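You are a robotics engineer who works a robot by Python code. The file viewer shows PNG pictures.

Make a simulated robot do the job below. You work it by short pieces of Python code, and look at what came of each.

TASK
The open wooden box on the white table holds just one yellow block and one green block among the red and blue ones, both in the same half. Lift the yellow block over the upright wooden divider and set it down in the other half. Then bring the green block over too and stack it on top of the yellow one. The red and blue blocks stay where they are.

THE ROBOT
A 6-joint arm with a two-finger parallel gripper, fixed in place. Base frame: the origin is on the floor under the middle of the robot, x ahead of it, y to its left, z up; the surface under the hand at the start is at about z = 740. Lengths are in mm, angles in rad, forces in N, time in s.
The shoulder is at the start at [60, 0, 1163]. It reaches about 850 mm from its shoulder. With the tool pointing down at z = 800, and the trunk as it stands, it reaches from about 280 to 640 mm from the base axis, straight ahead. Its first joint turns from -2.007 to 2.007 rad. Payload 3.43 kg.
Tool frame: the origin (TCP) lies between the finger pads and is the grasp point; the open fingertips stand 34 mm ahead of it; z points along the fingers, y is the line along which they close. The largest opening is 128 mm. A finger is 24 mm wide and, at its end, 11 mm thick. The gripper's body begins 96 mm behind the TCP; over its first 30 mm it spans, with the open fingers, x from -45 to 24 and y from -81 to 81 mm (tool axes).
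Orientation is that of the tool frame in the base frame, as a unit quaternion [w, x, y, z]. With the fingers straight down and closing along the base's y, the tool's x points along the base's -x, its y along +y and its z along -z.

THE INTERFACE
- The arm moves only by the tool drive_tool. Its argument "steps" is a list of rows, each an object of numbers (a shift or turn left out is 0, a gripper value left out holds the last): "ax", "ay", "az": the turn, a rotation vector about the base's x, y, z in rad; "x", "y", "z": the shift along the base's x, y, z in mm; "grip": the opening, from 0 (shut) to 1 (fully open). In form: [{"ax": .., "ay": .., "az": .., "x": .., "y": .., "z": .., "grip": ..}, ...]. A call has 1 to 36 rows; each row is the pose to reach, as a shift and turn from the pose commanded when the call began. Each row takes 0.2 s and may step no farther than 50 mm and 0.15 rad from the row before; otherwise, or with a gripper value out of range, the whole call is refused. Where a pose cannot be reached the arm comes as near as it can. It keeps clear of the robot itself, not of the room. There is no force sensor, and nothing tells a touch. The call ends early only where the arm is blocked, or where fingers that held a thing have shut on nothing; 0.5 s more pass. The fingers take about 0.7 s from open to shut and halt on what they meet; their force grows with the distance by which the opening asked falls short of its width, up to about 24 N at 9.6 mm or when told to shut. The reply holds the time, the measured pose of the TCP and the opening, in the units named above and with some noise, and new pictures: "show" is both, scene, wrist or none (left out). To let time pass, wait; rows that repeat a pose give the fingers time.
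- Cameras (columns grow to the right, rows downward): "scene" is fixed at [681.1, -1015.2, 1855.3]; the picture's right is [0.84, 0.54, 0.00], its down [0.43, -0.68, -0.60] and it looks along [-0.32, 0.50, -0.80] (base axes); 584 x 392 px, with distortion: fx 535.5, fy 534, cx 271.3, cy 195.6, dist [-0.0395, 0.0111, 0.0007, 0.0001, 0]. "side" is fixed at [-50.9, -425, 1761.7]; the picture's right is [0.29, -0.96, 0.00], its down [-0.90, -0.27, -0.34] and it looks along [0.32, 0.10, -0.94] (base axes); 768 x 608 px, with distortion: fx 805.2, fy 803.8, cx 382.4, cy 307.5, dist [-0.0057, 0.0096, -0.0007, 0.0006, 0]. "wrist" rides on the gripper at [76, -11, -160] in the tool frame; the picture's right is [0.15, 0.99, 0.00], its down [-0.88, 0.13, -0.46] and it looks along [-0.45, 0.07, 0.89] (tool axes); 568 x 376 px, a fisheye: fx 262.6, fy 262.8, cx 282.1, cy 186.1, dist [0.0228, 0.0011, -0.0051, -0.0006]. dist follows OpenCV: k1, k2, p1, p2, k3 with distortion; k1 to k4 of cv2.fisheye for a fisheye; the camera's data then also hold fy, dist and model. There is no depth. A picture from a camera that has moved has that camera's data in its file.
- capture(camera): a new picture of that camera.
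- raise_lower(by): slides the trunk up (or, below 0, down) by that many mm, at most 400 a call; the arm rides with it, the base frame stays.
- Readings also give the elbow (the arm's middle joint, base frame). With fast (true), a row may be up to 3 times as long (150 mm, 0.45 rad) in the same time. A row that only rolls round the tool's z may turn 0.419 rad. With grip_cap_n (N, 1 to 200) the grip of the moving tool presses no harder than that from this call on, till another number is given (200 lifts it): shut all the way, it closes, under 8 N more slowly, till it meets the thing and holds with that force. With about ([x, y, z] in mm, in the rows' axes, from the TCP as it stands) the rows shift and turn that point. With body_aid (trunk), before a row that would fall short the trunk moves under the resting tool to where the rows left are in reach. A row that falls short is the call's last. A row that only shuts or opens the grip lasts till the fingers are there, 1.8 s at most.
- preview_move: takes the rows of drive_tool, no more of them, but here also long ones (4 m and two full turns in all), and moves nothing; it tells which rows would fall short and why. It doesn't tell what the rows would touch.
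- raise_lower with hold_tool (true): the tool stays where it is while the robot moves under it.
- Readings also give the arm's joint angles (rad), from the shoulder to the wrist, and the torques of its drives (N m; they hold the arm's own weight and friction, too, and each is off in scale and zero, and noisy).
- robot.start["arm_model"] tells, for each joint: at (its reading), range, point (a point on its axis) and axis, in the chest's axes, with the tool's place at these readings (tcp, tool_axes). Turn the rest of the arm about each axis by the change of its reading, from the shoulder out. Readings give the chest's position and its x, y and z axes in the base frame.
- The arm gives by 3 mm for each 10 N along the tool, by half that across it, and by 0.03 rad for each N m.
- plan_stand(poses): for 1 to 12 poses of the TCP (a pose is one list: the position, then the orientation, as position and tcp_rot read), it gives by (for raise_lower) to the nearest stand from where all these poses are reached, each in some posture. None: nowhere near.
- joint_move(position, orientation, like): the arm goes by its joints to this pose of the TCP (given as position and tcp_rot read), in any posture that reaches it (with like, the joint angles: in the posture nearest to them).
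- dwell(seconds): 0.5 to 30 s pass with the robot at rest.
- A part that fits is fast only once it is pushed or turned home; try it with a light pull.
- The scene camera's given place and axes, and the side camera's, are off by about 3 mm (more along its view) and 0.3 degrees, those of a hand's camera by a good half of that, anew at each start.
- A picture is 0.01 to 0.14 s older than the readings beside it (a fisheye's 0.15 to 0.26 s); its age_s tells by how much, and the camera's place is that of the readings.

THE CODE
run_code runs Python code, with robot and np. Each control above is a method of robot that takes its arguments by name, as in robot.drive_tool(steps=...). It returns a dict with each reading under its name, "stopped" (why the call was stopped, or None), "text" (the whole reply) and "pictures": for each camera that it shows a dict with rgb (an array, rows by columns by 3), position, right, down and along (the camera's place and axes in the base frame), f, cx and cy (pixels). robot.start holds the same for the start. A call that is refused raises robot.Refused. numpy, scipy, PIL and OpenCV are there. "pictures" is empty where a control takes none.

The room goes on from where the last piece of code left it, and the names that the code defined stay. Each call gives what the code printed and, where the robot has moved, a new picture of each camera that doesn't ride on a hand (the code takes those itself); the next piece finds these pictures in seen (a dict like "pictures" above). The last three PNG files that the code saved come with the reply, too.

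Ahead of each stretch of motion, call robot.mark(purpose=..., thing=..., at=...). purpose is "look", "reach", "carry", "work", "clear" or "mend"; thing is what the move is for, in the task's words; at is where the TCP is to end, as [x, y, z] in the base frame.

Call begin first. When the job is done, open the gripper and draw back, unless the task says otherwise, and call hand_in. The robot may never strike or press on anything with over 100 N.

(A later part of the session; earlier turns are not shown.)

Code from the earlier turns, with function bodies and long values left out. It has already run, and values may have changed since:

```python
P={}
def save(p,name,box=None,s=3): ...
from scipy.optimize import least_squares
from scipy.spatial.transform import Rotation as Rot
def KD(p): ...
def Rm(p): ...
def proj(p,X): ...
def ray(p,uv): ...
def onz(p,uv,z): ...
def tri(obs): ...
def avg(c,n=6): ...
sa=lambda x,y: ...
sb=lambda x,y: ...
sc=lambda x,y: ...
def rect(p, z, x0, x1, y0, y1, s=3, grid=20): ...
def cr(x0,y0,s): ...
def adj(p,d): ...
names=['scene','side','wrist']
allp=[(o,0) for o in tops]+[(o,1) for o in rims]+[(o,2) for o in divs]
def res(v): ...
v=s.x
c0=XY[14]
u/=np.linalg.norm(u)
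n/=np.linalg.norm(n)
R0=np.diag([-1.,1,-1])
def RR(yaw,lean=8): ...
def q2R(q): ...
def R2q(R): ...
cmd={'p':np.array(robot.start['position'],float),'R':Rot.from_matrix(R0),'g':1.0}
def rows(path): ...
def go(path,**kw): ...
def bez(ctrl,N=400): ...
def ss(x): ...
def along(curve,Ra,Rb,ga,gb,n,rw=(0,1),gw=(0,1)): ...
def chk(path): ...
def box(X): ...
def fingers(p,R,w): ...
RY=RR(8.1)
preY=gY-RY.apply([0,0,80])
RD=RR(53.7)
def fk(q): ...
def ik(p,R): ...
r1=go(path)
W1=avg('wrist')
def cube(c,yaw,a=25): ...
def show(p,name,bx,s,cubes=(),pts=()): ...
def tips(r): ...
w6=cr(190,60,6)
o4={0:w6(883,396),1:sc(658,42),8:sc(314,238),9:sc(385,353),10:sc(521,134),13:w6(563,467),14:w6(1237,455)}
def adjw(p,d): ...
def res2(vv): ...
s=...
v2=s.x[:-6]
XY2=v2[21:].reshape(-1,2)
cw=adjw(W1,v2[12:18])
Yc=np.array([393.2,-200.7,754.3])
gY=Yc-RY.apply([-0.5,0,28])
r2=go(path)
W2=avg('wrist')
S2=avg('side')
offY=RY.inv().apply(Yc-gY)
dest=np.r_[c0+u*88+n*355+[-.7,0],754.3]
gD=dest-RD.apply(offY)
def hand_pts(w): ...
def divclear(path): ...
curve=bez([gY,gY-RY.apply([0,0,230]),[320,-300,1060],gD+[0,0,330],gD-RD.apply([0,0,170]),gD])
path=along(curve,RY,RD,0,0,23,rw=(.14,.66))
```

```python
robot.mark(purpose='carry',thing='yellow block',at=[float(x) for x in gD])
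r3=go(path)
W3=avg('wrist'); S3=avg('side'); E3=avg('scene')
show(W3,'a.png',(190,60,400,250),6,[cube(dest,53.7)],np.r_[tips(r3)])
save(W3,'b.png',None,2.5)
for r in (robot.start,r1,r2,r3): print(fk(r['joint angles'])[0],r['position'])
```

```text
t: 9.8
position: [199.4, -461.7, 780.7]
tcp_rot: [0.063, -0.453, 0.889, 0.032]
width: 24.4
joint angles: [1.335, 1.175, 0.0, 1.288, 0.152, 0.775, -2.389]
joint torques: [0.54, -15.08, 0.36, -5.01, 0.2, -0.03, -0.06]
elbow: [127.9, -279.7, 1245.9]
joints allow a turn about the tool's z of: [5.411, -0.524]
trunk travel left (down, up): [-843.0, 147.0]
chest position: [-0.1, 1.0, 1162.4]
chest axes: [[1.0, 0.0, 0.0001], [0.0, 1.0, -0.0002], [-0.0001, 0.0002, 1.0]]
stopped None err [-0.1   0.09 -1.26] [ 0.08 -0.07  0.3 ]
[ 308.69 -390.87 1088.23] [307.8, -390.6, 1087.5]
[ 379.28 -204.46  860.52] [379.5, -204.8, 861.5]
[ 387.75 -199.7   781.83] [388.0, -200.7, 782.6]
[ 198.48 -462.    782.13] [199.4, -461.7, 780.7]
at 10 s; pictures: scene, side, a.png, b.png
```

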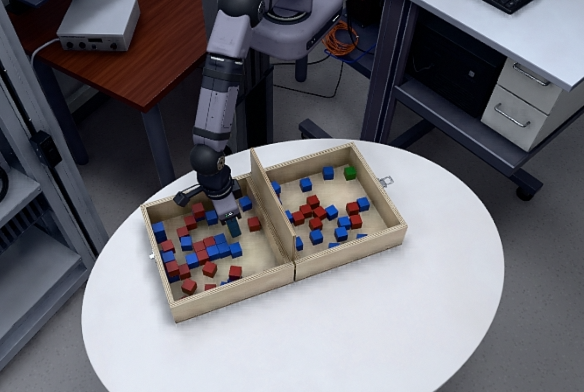

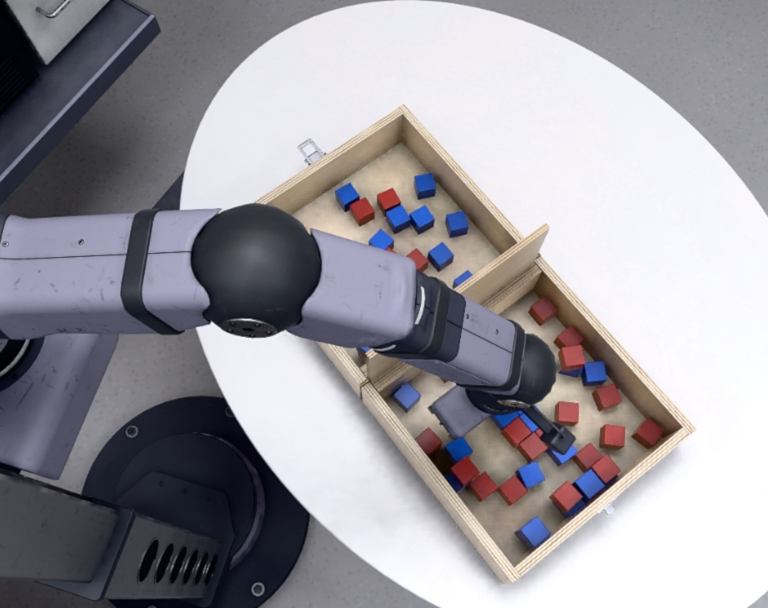

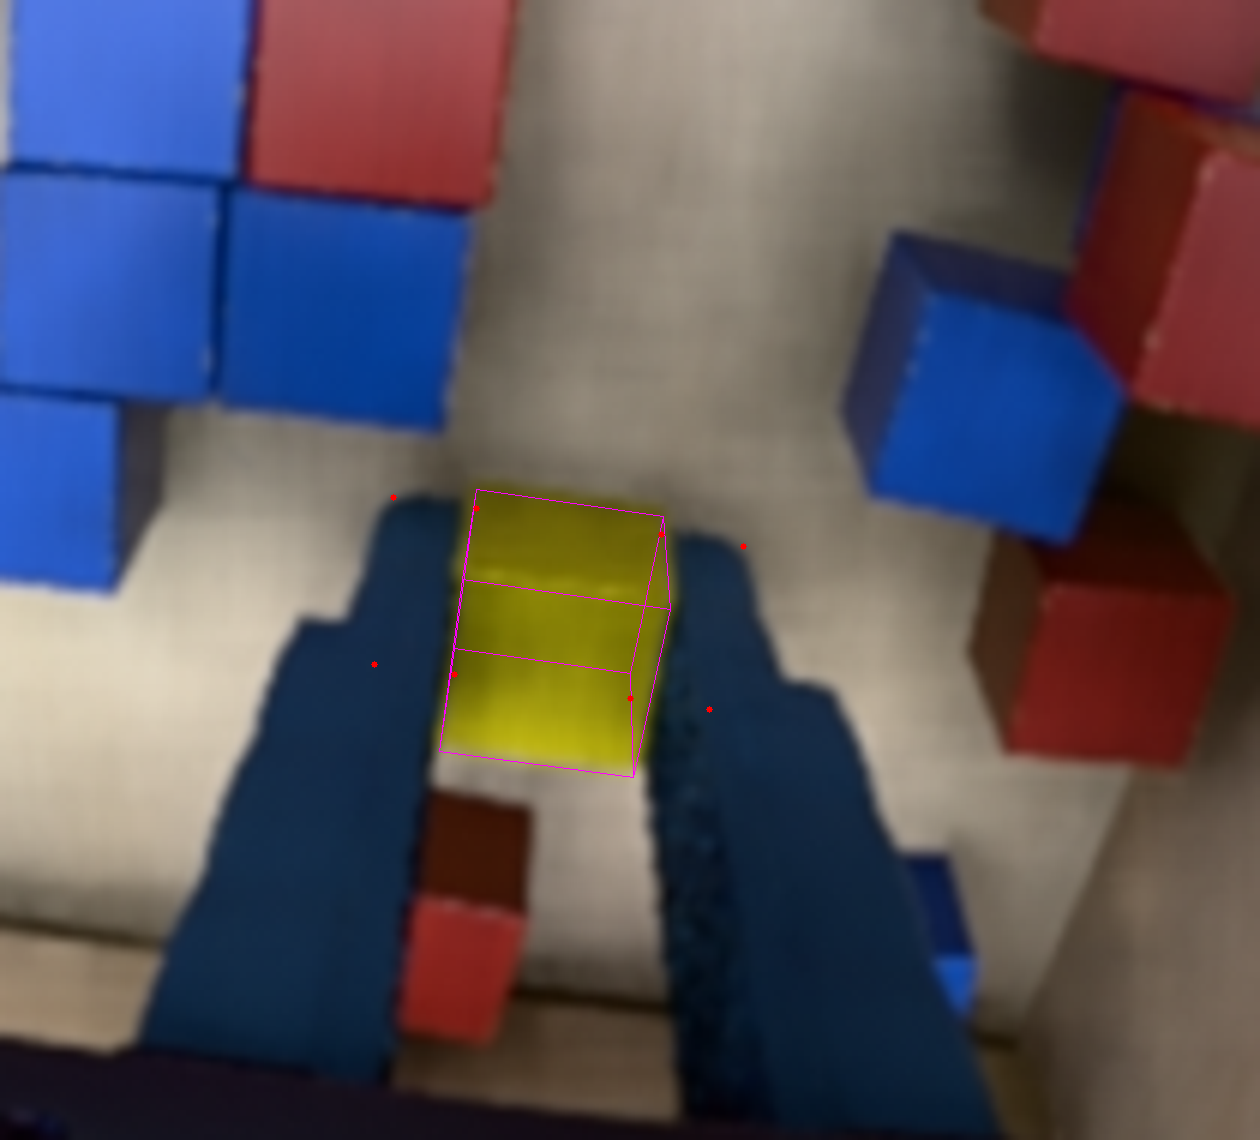

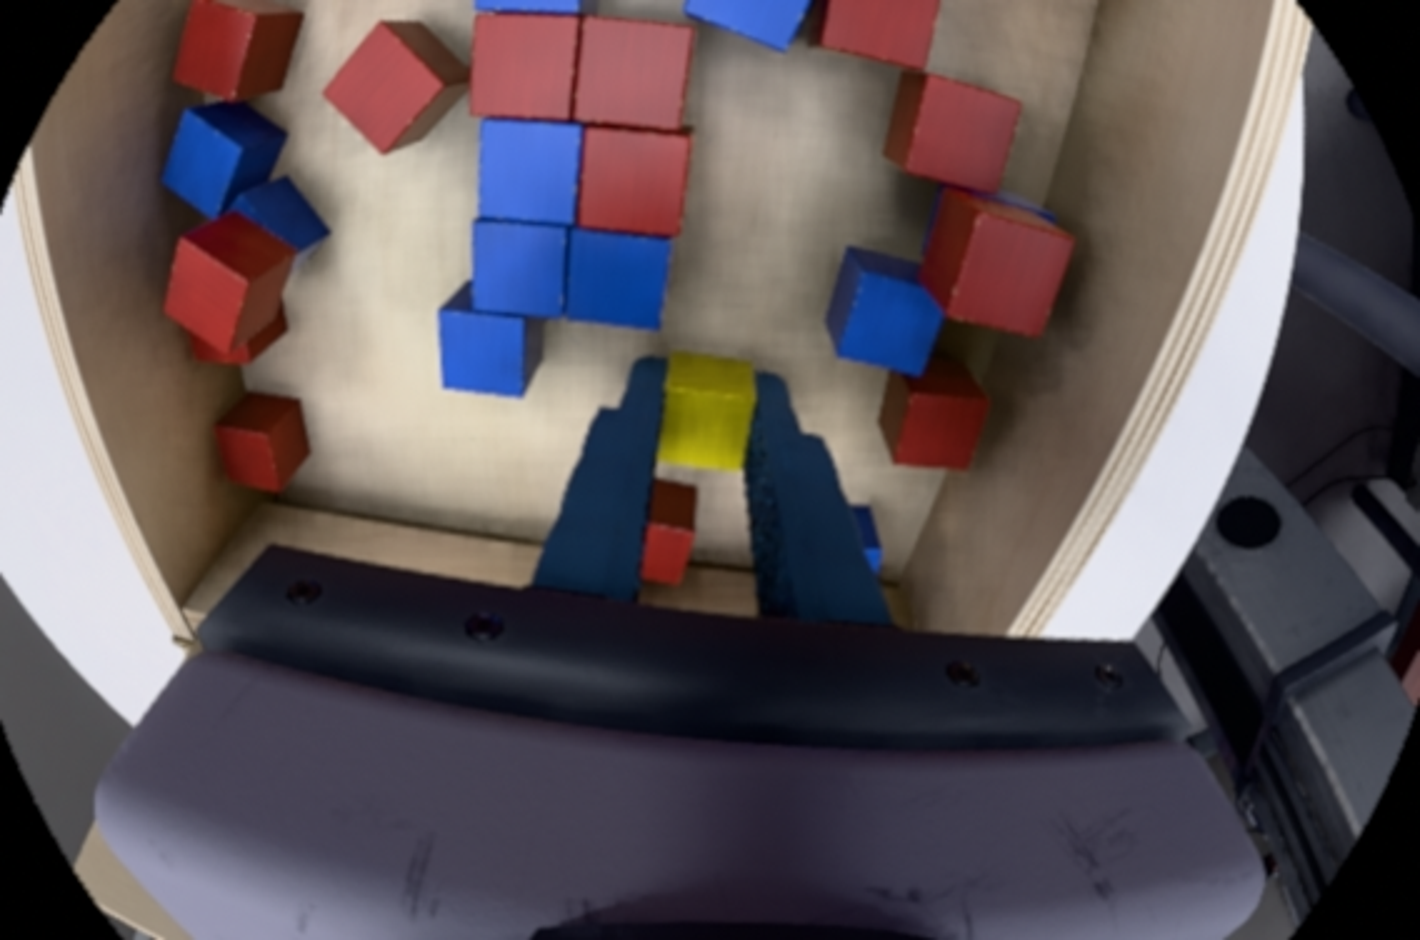

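```python
Gc=np.array([363.2,-154.6,754.3]); RG=RR(48.0); gG=Gc-RG.apply([-4,0,28]); preG=gG-RG.apply([0,0,78])
g36=36/128
robot.mark(purpose='clear',thing='yellow block',at=[float(x) for x in gD])
r4=go([(gD,RD,g36)])
W4=avg('wrist')
curve=bez([gD,gD-RD.apply([0,0,170]),gD+[0,0,330],[300,-290,1050],preG-RG.apply([0,0,130]),preG])
path=along(curve,RD,RG,g36,g36,21,rw=(.2,.8)); chk(path); dc=divclear(path); print(dc)
pv=robot.preview_move(steps=rows(path))['text']; print(pv)
if r4['width']>33 and min(dc)>35 and pv.startswith('every row'):
    robot.mark(purpose='reach',thing='green block',at=[float(x) for x in gG])
    r5=go(path)
    W5=avg('wrist'); S5=avg('side'); E5=avg('scene')
    show(W5,'a.png',(190,60,400,250),6,[cube(Gc,46.3)],np.r_[tips(r5),[[*XY2[14],814.8]]])
    save(S5,'b.png',(215,130,375,290),7)
show(W4,'c.png',(190,60,400,250),6,[cube(dest,53.7)],np.r_[tips(r4)])
```

```text
t: 10.4
position: [199.5, -461.8, 780.8]
tcp_rot: [0.064, -0.453, 0.889, 0.031]
width: 36.3
joint angles: [1.335, 1.175, 0.0, 1.29, 0.155, 0.775, -2.393]
joint torques: [0.04, -14.84, 0.72, -4.65, -0.08, 0.19, 0.03]
elbow: [127.9, -279.7, 1245.9]
joints allow a turn about the tool's z of: [5.411, -0.524]
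trunk travel left (down, up): [-843.0, 147.0]
chest position: [-0.1, 1.1, 1162.4]
chest axes: [[1.0, 0.0, 0.0001], [0.0, 1.0, -0.0003], [-0.0001, 0.0003, 1.0]]
stopped None err [ 0.   -0.01 -1.16] [ 0.03 -0.22  0.29]
n 21 max step 43.479434780875266 max turn 0.01183435378241935
[53, 53, 55, 57, 62, 68, 60, 46, 43, 49, 62, 71, 89, 114, 141, 166, 155, 144, 136, 131, 130]
every row is in reach
t: 14.9
position: [348.3, -168.5, 857.4]
tcp_rot: [0.064, -0.407, 0.911, 0.029]
width: 36.3
joint angles: [0.632, 0.623, 0.0, 2.201, 0.44, 0.333, -1.888]
joint torques: [-0.01, -11.55, 0.38, -3.2, 0.17, 0.05, 0.01]
elbow: [222.7, -119.2, 1383.2]
joints allow a turn about the tool's z of: [4.887, -1.047]
trunk travel left (down, up): [-843.0, 147.0]
chest position: [-0.0, 0.8, 1162.4]
chest axes: [[1.0, 0.0, 0.0], [0.0, 1.0, 0.0], [0.0, 0.0, 1.0]]
stopped None err [-2.38  0.01 -1.31] [ 0.07 -0.01  0.15]
at 15 s; pictures: scene, side, a.png, b.png, c.png
```

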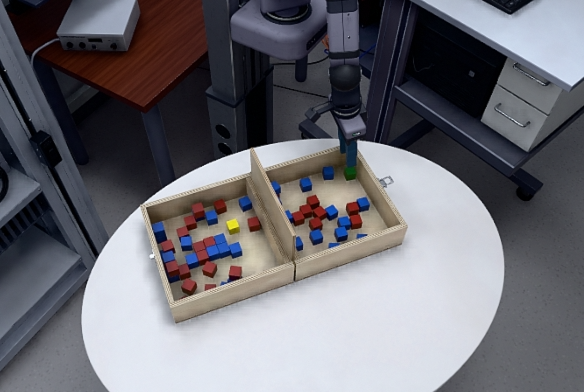

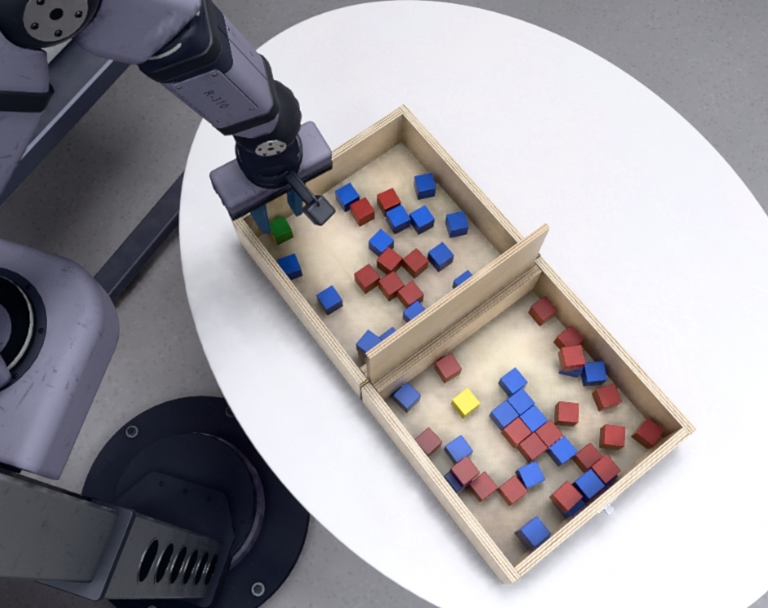

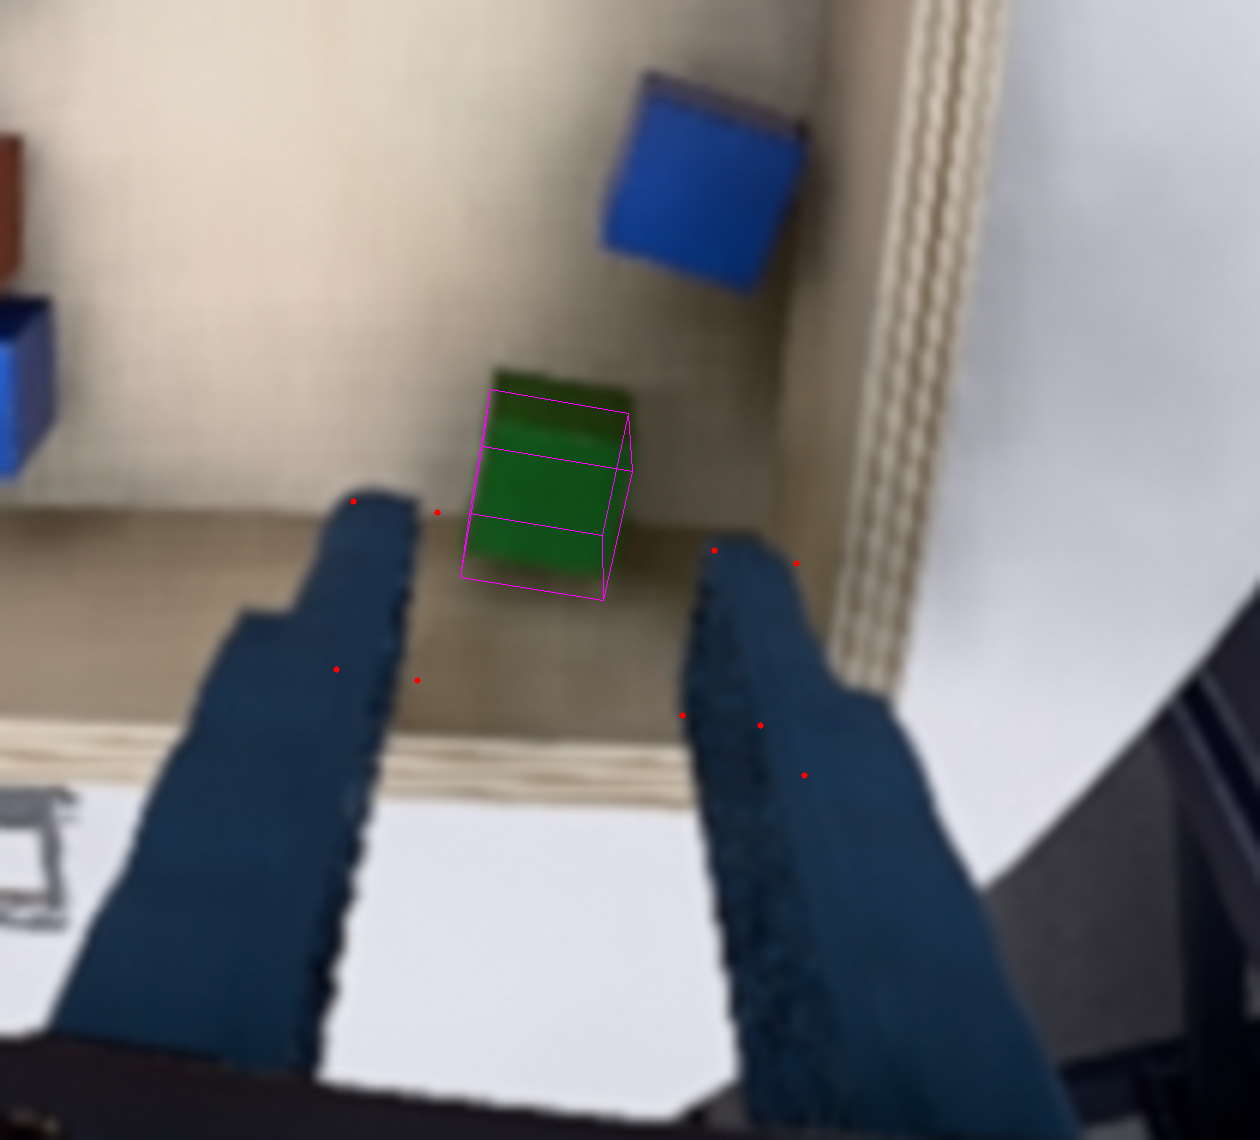

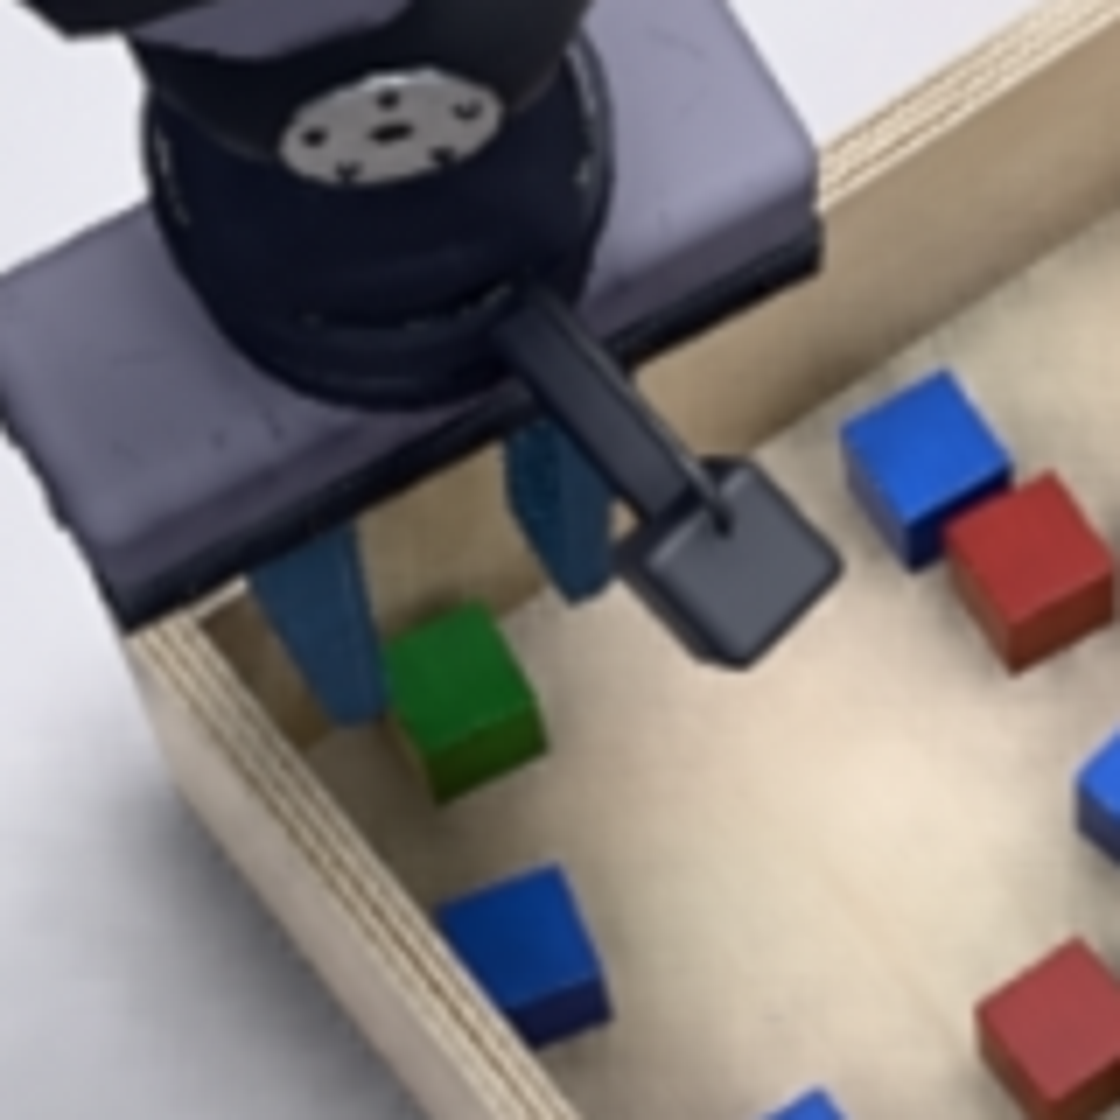

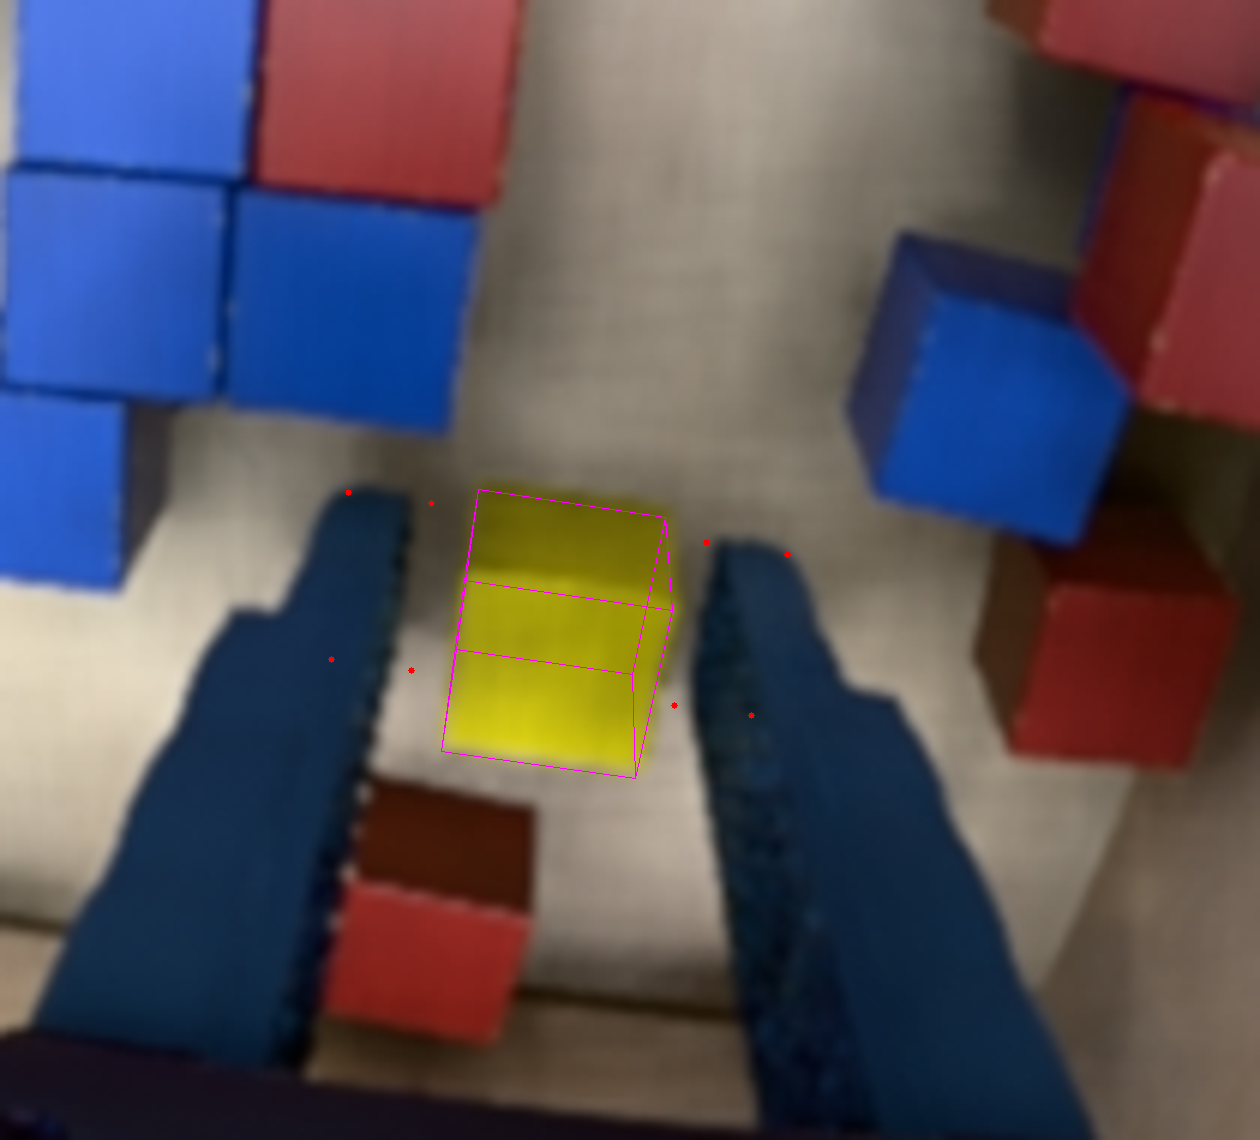

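```python
obs=[(P['wrist'],robot.start),(W1,r1),(W2,r2),(W3,r3),(W5,r5)]
offs=np.array([q2R(r['tcp_rot']).inv().apply(w['position']-r['position']) for w,r in obs]); print(offs,offs.mean(0))
Rc=Rot.concatenate([q2R(r['tcp_rot']).inv()*Rot.from_matrix(Rm(w).T) for w,r in obs]).mean(); print(Rc.as_matrix().T)
mount=np.array([75.7,-11,-159.7])
def wcam(w,p,R):
    q=dict(w); q['position']=p+R.apply(mount); M=(R*Rc).as_matrix().T
    q['right'],q['down'],q['along']=M; return q
cT=wcam(W5,np.zeros(3),Rot.identity())
print('tips in tool',onz(cT,[w6(418,498),w6(708,536)],34),onz(cT,[w6(410,494),w6(722,540)],34),onz(cT,[w6(408,496),w6(717,538)],34))
for nm,c,qq in [('W1',wcam(W1,preY+[1.3,-1.2,.6],RY),[(785,368),(922,303),(981,425),(845,488)]),
 ('W1y',wcam(W1,preY+[1.3,-1.2,.6],RY),[(499,386),(652,409),(625,547),(477,527)]),
 ('W2',wcam(W2,gY,RY),[(856,528),(1052,440),(1120,610),(935,690)]),
 ('W2y',wcam(W2,gY,RY),[(458,570),(678,598),(638,770),(435,745)]),
 ('W4y',wcam(W4,gD,RD),[(465,568),(684,600),(644,770),(440,745)]),
 ('W5',wcam(W5,preG,RG),[(483,420),(638,445),(607,578),(462,555)])]:
    Q=onz(c,[w6(*q) for q in qq],767); d=np.roll(Q,-1,0)-Q; print(nm,Q.mean(0),box(Q.mean(0)),np.linalg.norm(d,axis=1),np.degrees(np.arctan2(d[:,1],d[:,0]))%90)
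c5=wcam(W5,preG,RG)
print('side rim',box(onz(c5,[w6(912,5),w6(880,320),w6(831,655)],814.8)))
print('end rim',box(onz(c5,[w6(5,720),w6(400,737),w6(680,746)],814.8)))
print('floor',box(onz(c5,[w6(100,508),w6(680,527),w6(772,530),w6(783,350)],742)))
F=box(fingers(gG,RG,36.3)); print(F[:16])
```

```text
[[  75.02  -11.85 -159.7 ]
 [  75.13  -10.24 -158.62]
 [  77.38  -11.73 -158.64]
 [  76.63  -11.17 -162.02]
 [  76.81  -12.32 -159.55]] [  76.2   -11.46 -159.7 ]
[[ 0.15  0.99  0.  ]
 [-0.88  0.13 -0.46]
 [-0.45  0.07  0.89]]
tips in tool [[ 12.25 -19.63  34.  ]
 [ 12.63  18.22  34.  ]] [[ 12.65 -20.71  34.  ]
 [ 12.37  20.13  34.  ]] [[ 12.34 -20.94  34.  ]
 [ 12.54  19.43  34.  ]]
W1 [ 362.82 -154.89  767.  ] [[ 39.37  15.97 767.  ]] [24.71 24.31 25.45 24.35] [45.79 46.9  45.88 45.16]
W1y [ 391.37 -201.48  767.  ] [[ 89.95  36.9  767.  ]] [25.32 25.95 25.6  26.22] [7.75 7.8  8.37 7.19]
W2 [ 362.83 -155.21  767.  ] [[ 39.57  16.22 767.  ]] [24.94 25.2  25.05 25.17] [45.37 45.71 45.29 45.46]
W2y [ 392.47 -200.93  767.  ] [[ 90.52  35.81 767.  ]] [26.1  25.25 25.83 25.18] [8.84 7.29 8.7  7.88]
W4y [ 201.1  -458.59  767.  ] [[ 88.72 356.74 767.  ]] [26.06 24.98 25.96 25.47] [53.26 52.88 54.34 53.13]
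W5 [ 362.89 -155.95  767.  ] [[ 40.05  16.79 767.  ]] [25.79 25.49 25.26 25.41] [46.85 45.69 46.67 46.88]
side rim [[ -0.42 108.86 814.8 ]
 [ -1.45  68.19 814.8 ]
 [ -1.64  17.85 814.8 ]]
end rim [[121.29   0.25 814.8 ]
 [ 59.96   0.29 814.8 ]
 [ 18.57   0.93 814.8 ]]
floor [[125.78   0.34 742.  ]
 [ 15.2    0.66 742.  ]
 [ -2.13   1.1  742.  ]
 [ -0.16  36.97 742.  ]]
[[ 19.95  28.53 746.13]
 [  9.    27.38 746.13]
 [ 22.31   4.9  749.47]
 [ 11.37   3.74 749.47]
 [ 19.34  34.62 789.7 ]
 [  8.39  33.47 789.7 ]
 [ 21.7   10.99 793.04]
 [ 10.76   9.83 793.04]
 [ 19.34  34.62 789.7 ]
 [  3.42  32.94 789.7 ]
 [ 21.7   10.99 793.04]
 [  5.78   9.31 793.04]
 [ 19.    37.94 813.47]
 [  3.08  36.27 813.47]
 [ 21.37  14.31 816.81]
 [  5.45  12.63 816.81]]
at 15 s; pictures: none, as the robot has not moved
```

```python
Gc=np.array([362.7,-155.5,754.3]); RG2=RR(47.3); gG=Gc-RG2.apply([-4,0,28])
path=along(bez([cmd['p'],gG]),RG,RG2,g36,g36,7)+[(gG,RG2,0)]; RG=RG2
chk(path)
r6=go(path)
W6=avg('wrist'); S6=avg('side'); E6=avg('scene')
c6=wcam(W6,gG,RG)
show(c6,'a.png',(190,60,400,250),6,[cube(Gc,47.3)])
save(W6,'b.png',(190,60,400,250),6)
C2={nm:adj(P[nm],v2[6*i:6*i+6]) for i,nm in enumerate(names)}
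def wi(nm,p): q=dict(C2[nm]); q['rgb']=p['rgb']; return q
show(wi('side',S6),'c.png',(420,350,530,460),9,[cube([201.1,-458.6,754.5],53.5)])
```

```text
n 8 max step 16.572252467438428 max turn 0.002600184395828346
t: 17.0
position: [357.9, -162.2, 781.9]
tcp_rot: [0.064, -0.402, 0.913, 0.029]
width: 24.4
joint angles: [0.6, 0.88, 0.0, 2.11, 0.812, 0.192, -2.231]
joint torques: [0.09, -11.74, 0.24, -2.12, -0.09, 0.13, 0.14]
elbow: [268.9, -140.6, 1323.7]
joints allow a turn about the tool's z of: [5.236, -0.698]
trunk travel left (down, up): [-843.0, 147.0]
chest position: [-0.4, 1.0, 1162.4]
chest axes: [[1.0, 0.0, 0.0004], [0.0, 1.0, -0.0002], [-0.0004, 0.0002, 1.0]]
stopped None err [ 0.53 -0.93  0.43] [0.1  0.02 0.23]
at 17 s; pictures: scene, side, a.png, b.png, c.png
```

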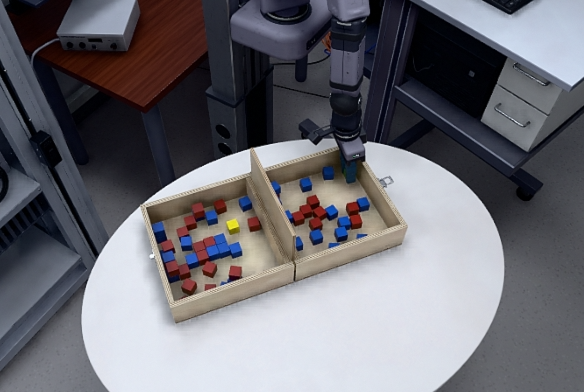

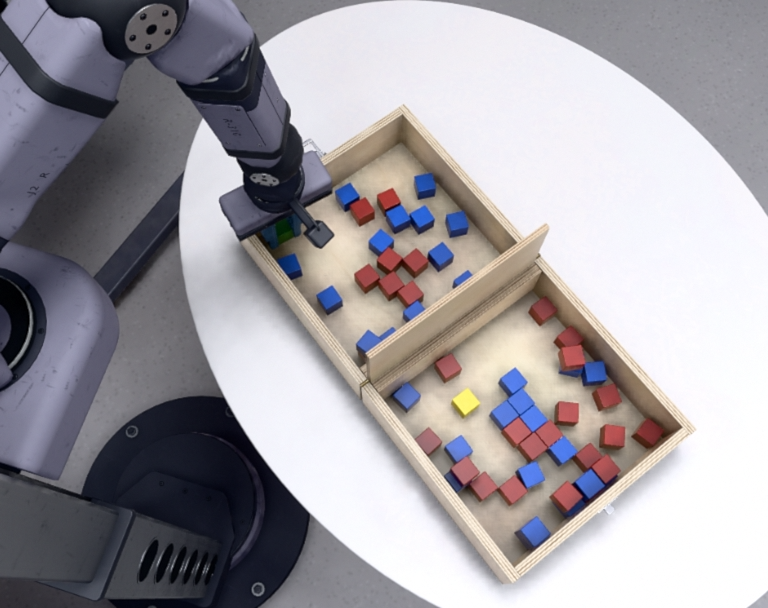

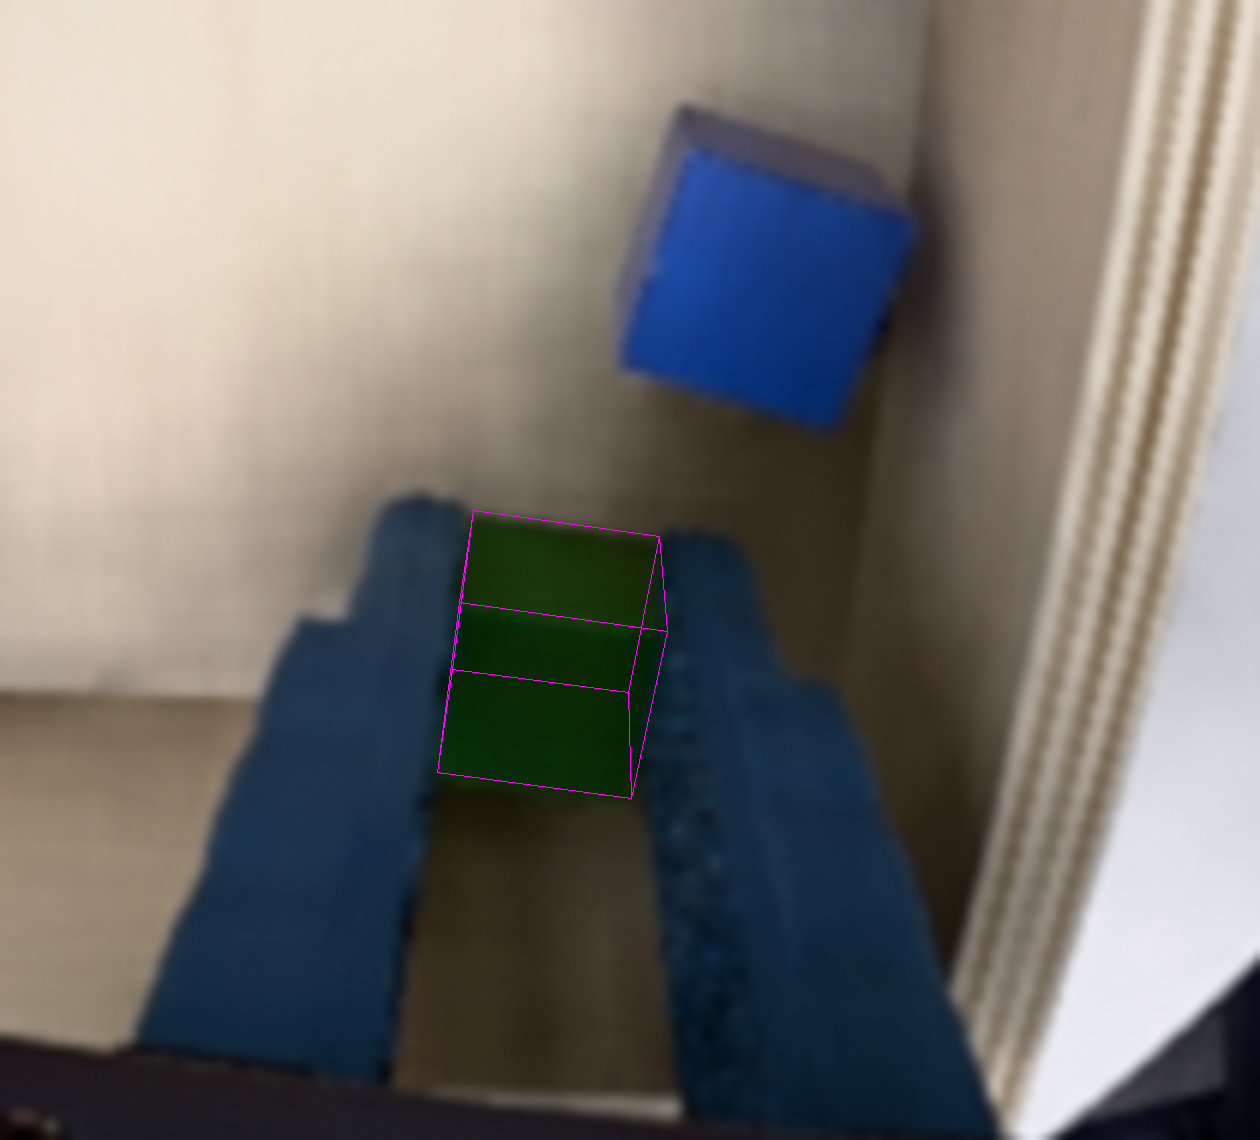

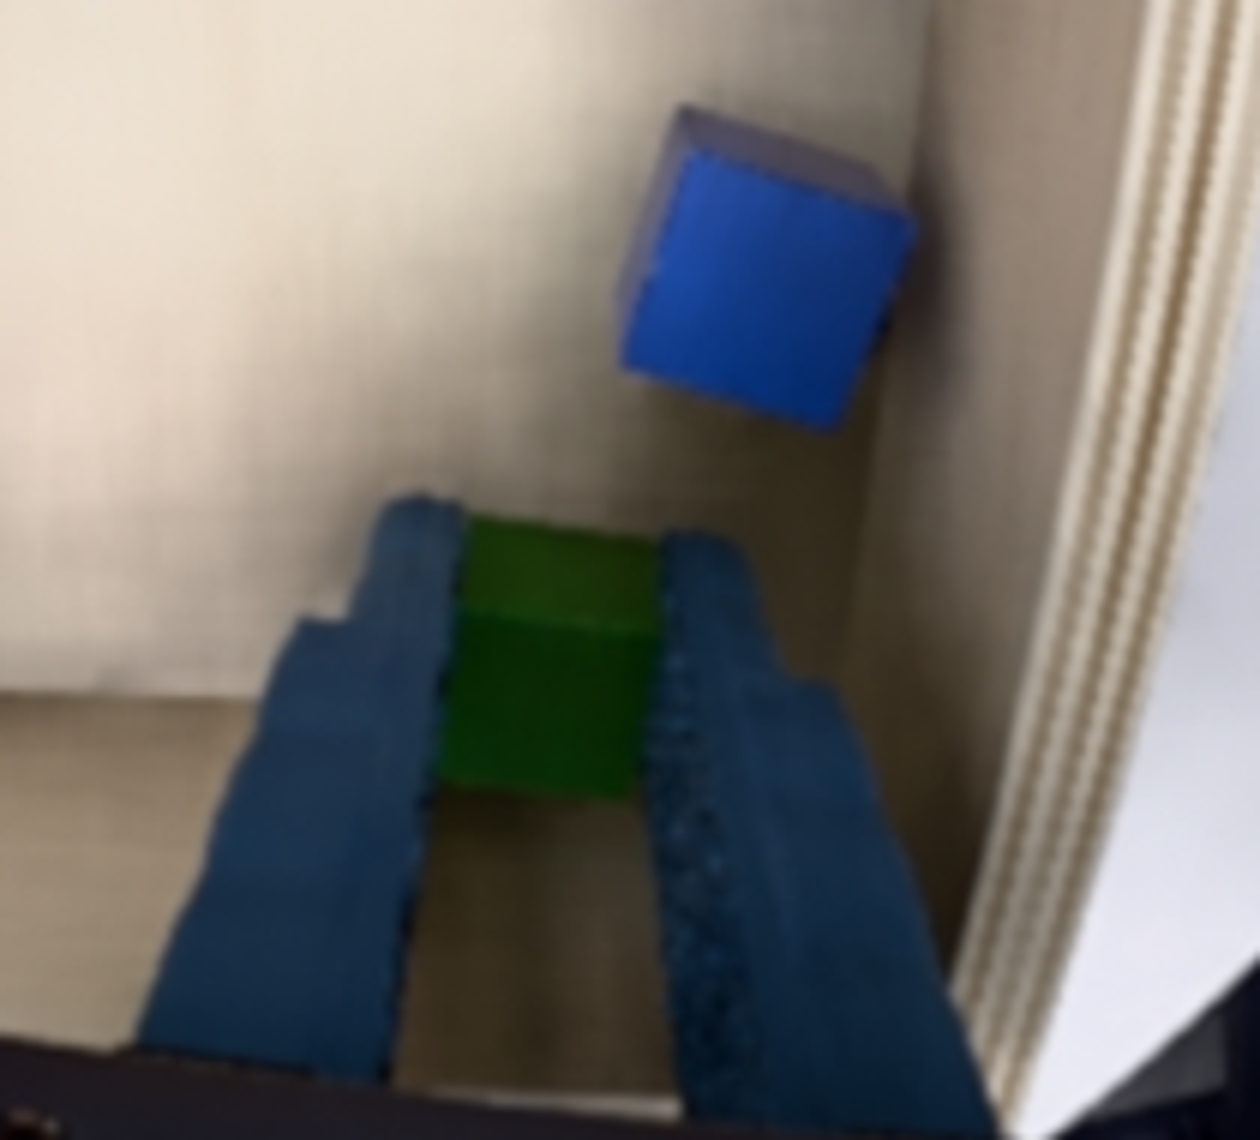

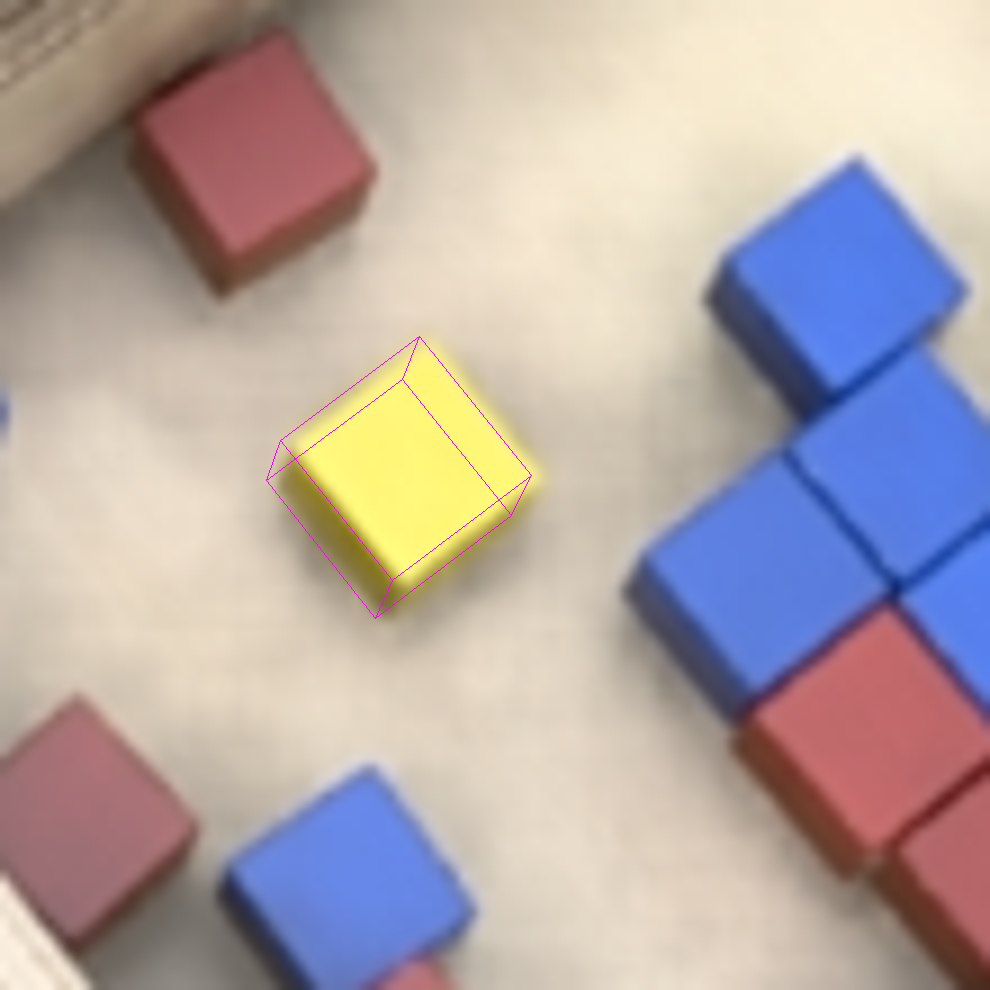

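```python
Qg=onz(wcam(W6,gD,RD),[w6(*q) for q in [(455,605),(672,634),(634,804),(433,778)]],767+gD[2]-gG[2]).mean(0)
Qy=onz(wcam(W4,gD,RD),[w6(*q) for q in [(465,568),(684,600),(644,770),(440,745)]],767).mean(0)
gS=np.r_[gD[:2]+(Qy-Qg)[:2],gG[2]+25.2]; print(Qg,Qy,gS)
curve=bez([gG,gG-RG.apply([0,0,230]),[300,-275,1060],gS+[0,0,305],gS-RD.apply([0,0,150]),gS])
path=along(curve,RG,RD,0,0,24,rw=(.15,.66)); chk(path); dc=divclear(path); print(dc)
print([box(cube(p+R.apply([-4,0,28]),47.3)).min(0) for p,R,_ in path[:7]])
pv=robot.preview_move(steps=rows(path))['text']; print(pv)
assert min(dc)>35 and pv.startswith('every row') and np.linalg.norm((Qy-Qg)[:2])<7
robot.mark(purpose='carry',thing='green block',at=[float(x) for x in gS])
r7=go(path)
W7=avg('wrist'); E7=avg('scene')
c7=wcam(W7,gS,RD)
show(c7,'a.png',(220,100,350,220),9,[cube([*Qy[:2],754.5],53.7),cube([*Qy[:2],779.5],53.7)])
save(W7,'b.png',(220,100,350,220),9)
save(E7,'c.png',(200,190,270,260),12)
```

```text
[ 204.36 -454.98  767.49] [ 201.1  -458.59  767.  ] [ 196.23 -465.4   806.67]
n 24 max step 41.69162709741219 max turn 0.013657169709687044
[118, 118, 117, 117, 118, 123, 134, 149, 153, 128, 104, 84, 72, 66, 53, 50, 54, 65, 72, 73, 63, 59, 58, 57]
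[array([ 25.76,   3.13, 745.16]), array([ 25.64,   4.6 , 754.84]), array([ 25.53,   7.22, 770.22]), array([ 25.56,  11.34, 790.64]), array([ 25.9 ,  17.53, 815.37]), array([ 26.74,  26.59, 843.49]), array([ 28.28,  39.54, 873.84])]
every row is in reach
t: 18.7
position: [338.7, -187.9, 901.2]
tcp_rot: [0.065, -0.401, 0.913, 0.029]
width: 0.1
joint angles: [0.698, 0.489, 0.0, 2.204, 0.321, 0.463, -1.815]
joint torques: [-0.26, -9.92, 0.13, -4.15, 0.01, 0.18, 0.09]
elbow: [192.1, -110.1, 1407.9]
joints allow a turn about the tool's z of: [4.712, -1.222]
trunk travel left (down, up): [-843.0, 147.0]
chest position: [-0.7, 0.4, 1162.6]
chest axes: [[1.0, 0.0, 0.0006], [0.0, 1.0, -0.0002], [-0.0006, 0.0002, 1.0]]
stopped in row 7: the held thing left the tool; the commanded pose is now the measured one
stopped stopped in row 7: the held thing left the tool; the commanded pose is now the measured one err [142.47 277.5   94.53] [ 0.16 -0.07 -6.27]
at 19 s; pictures: scene, side, a.png, b.png, c.png
```

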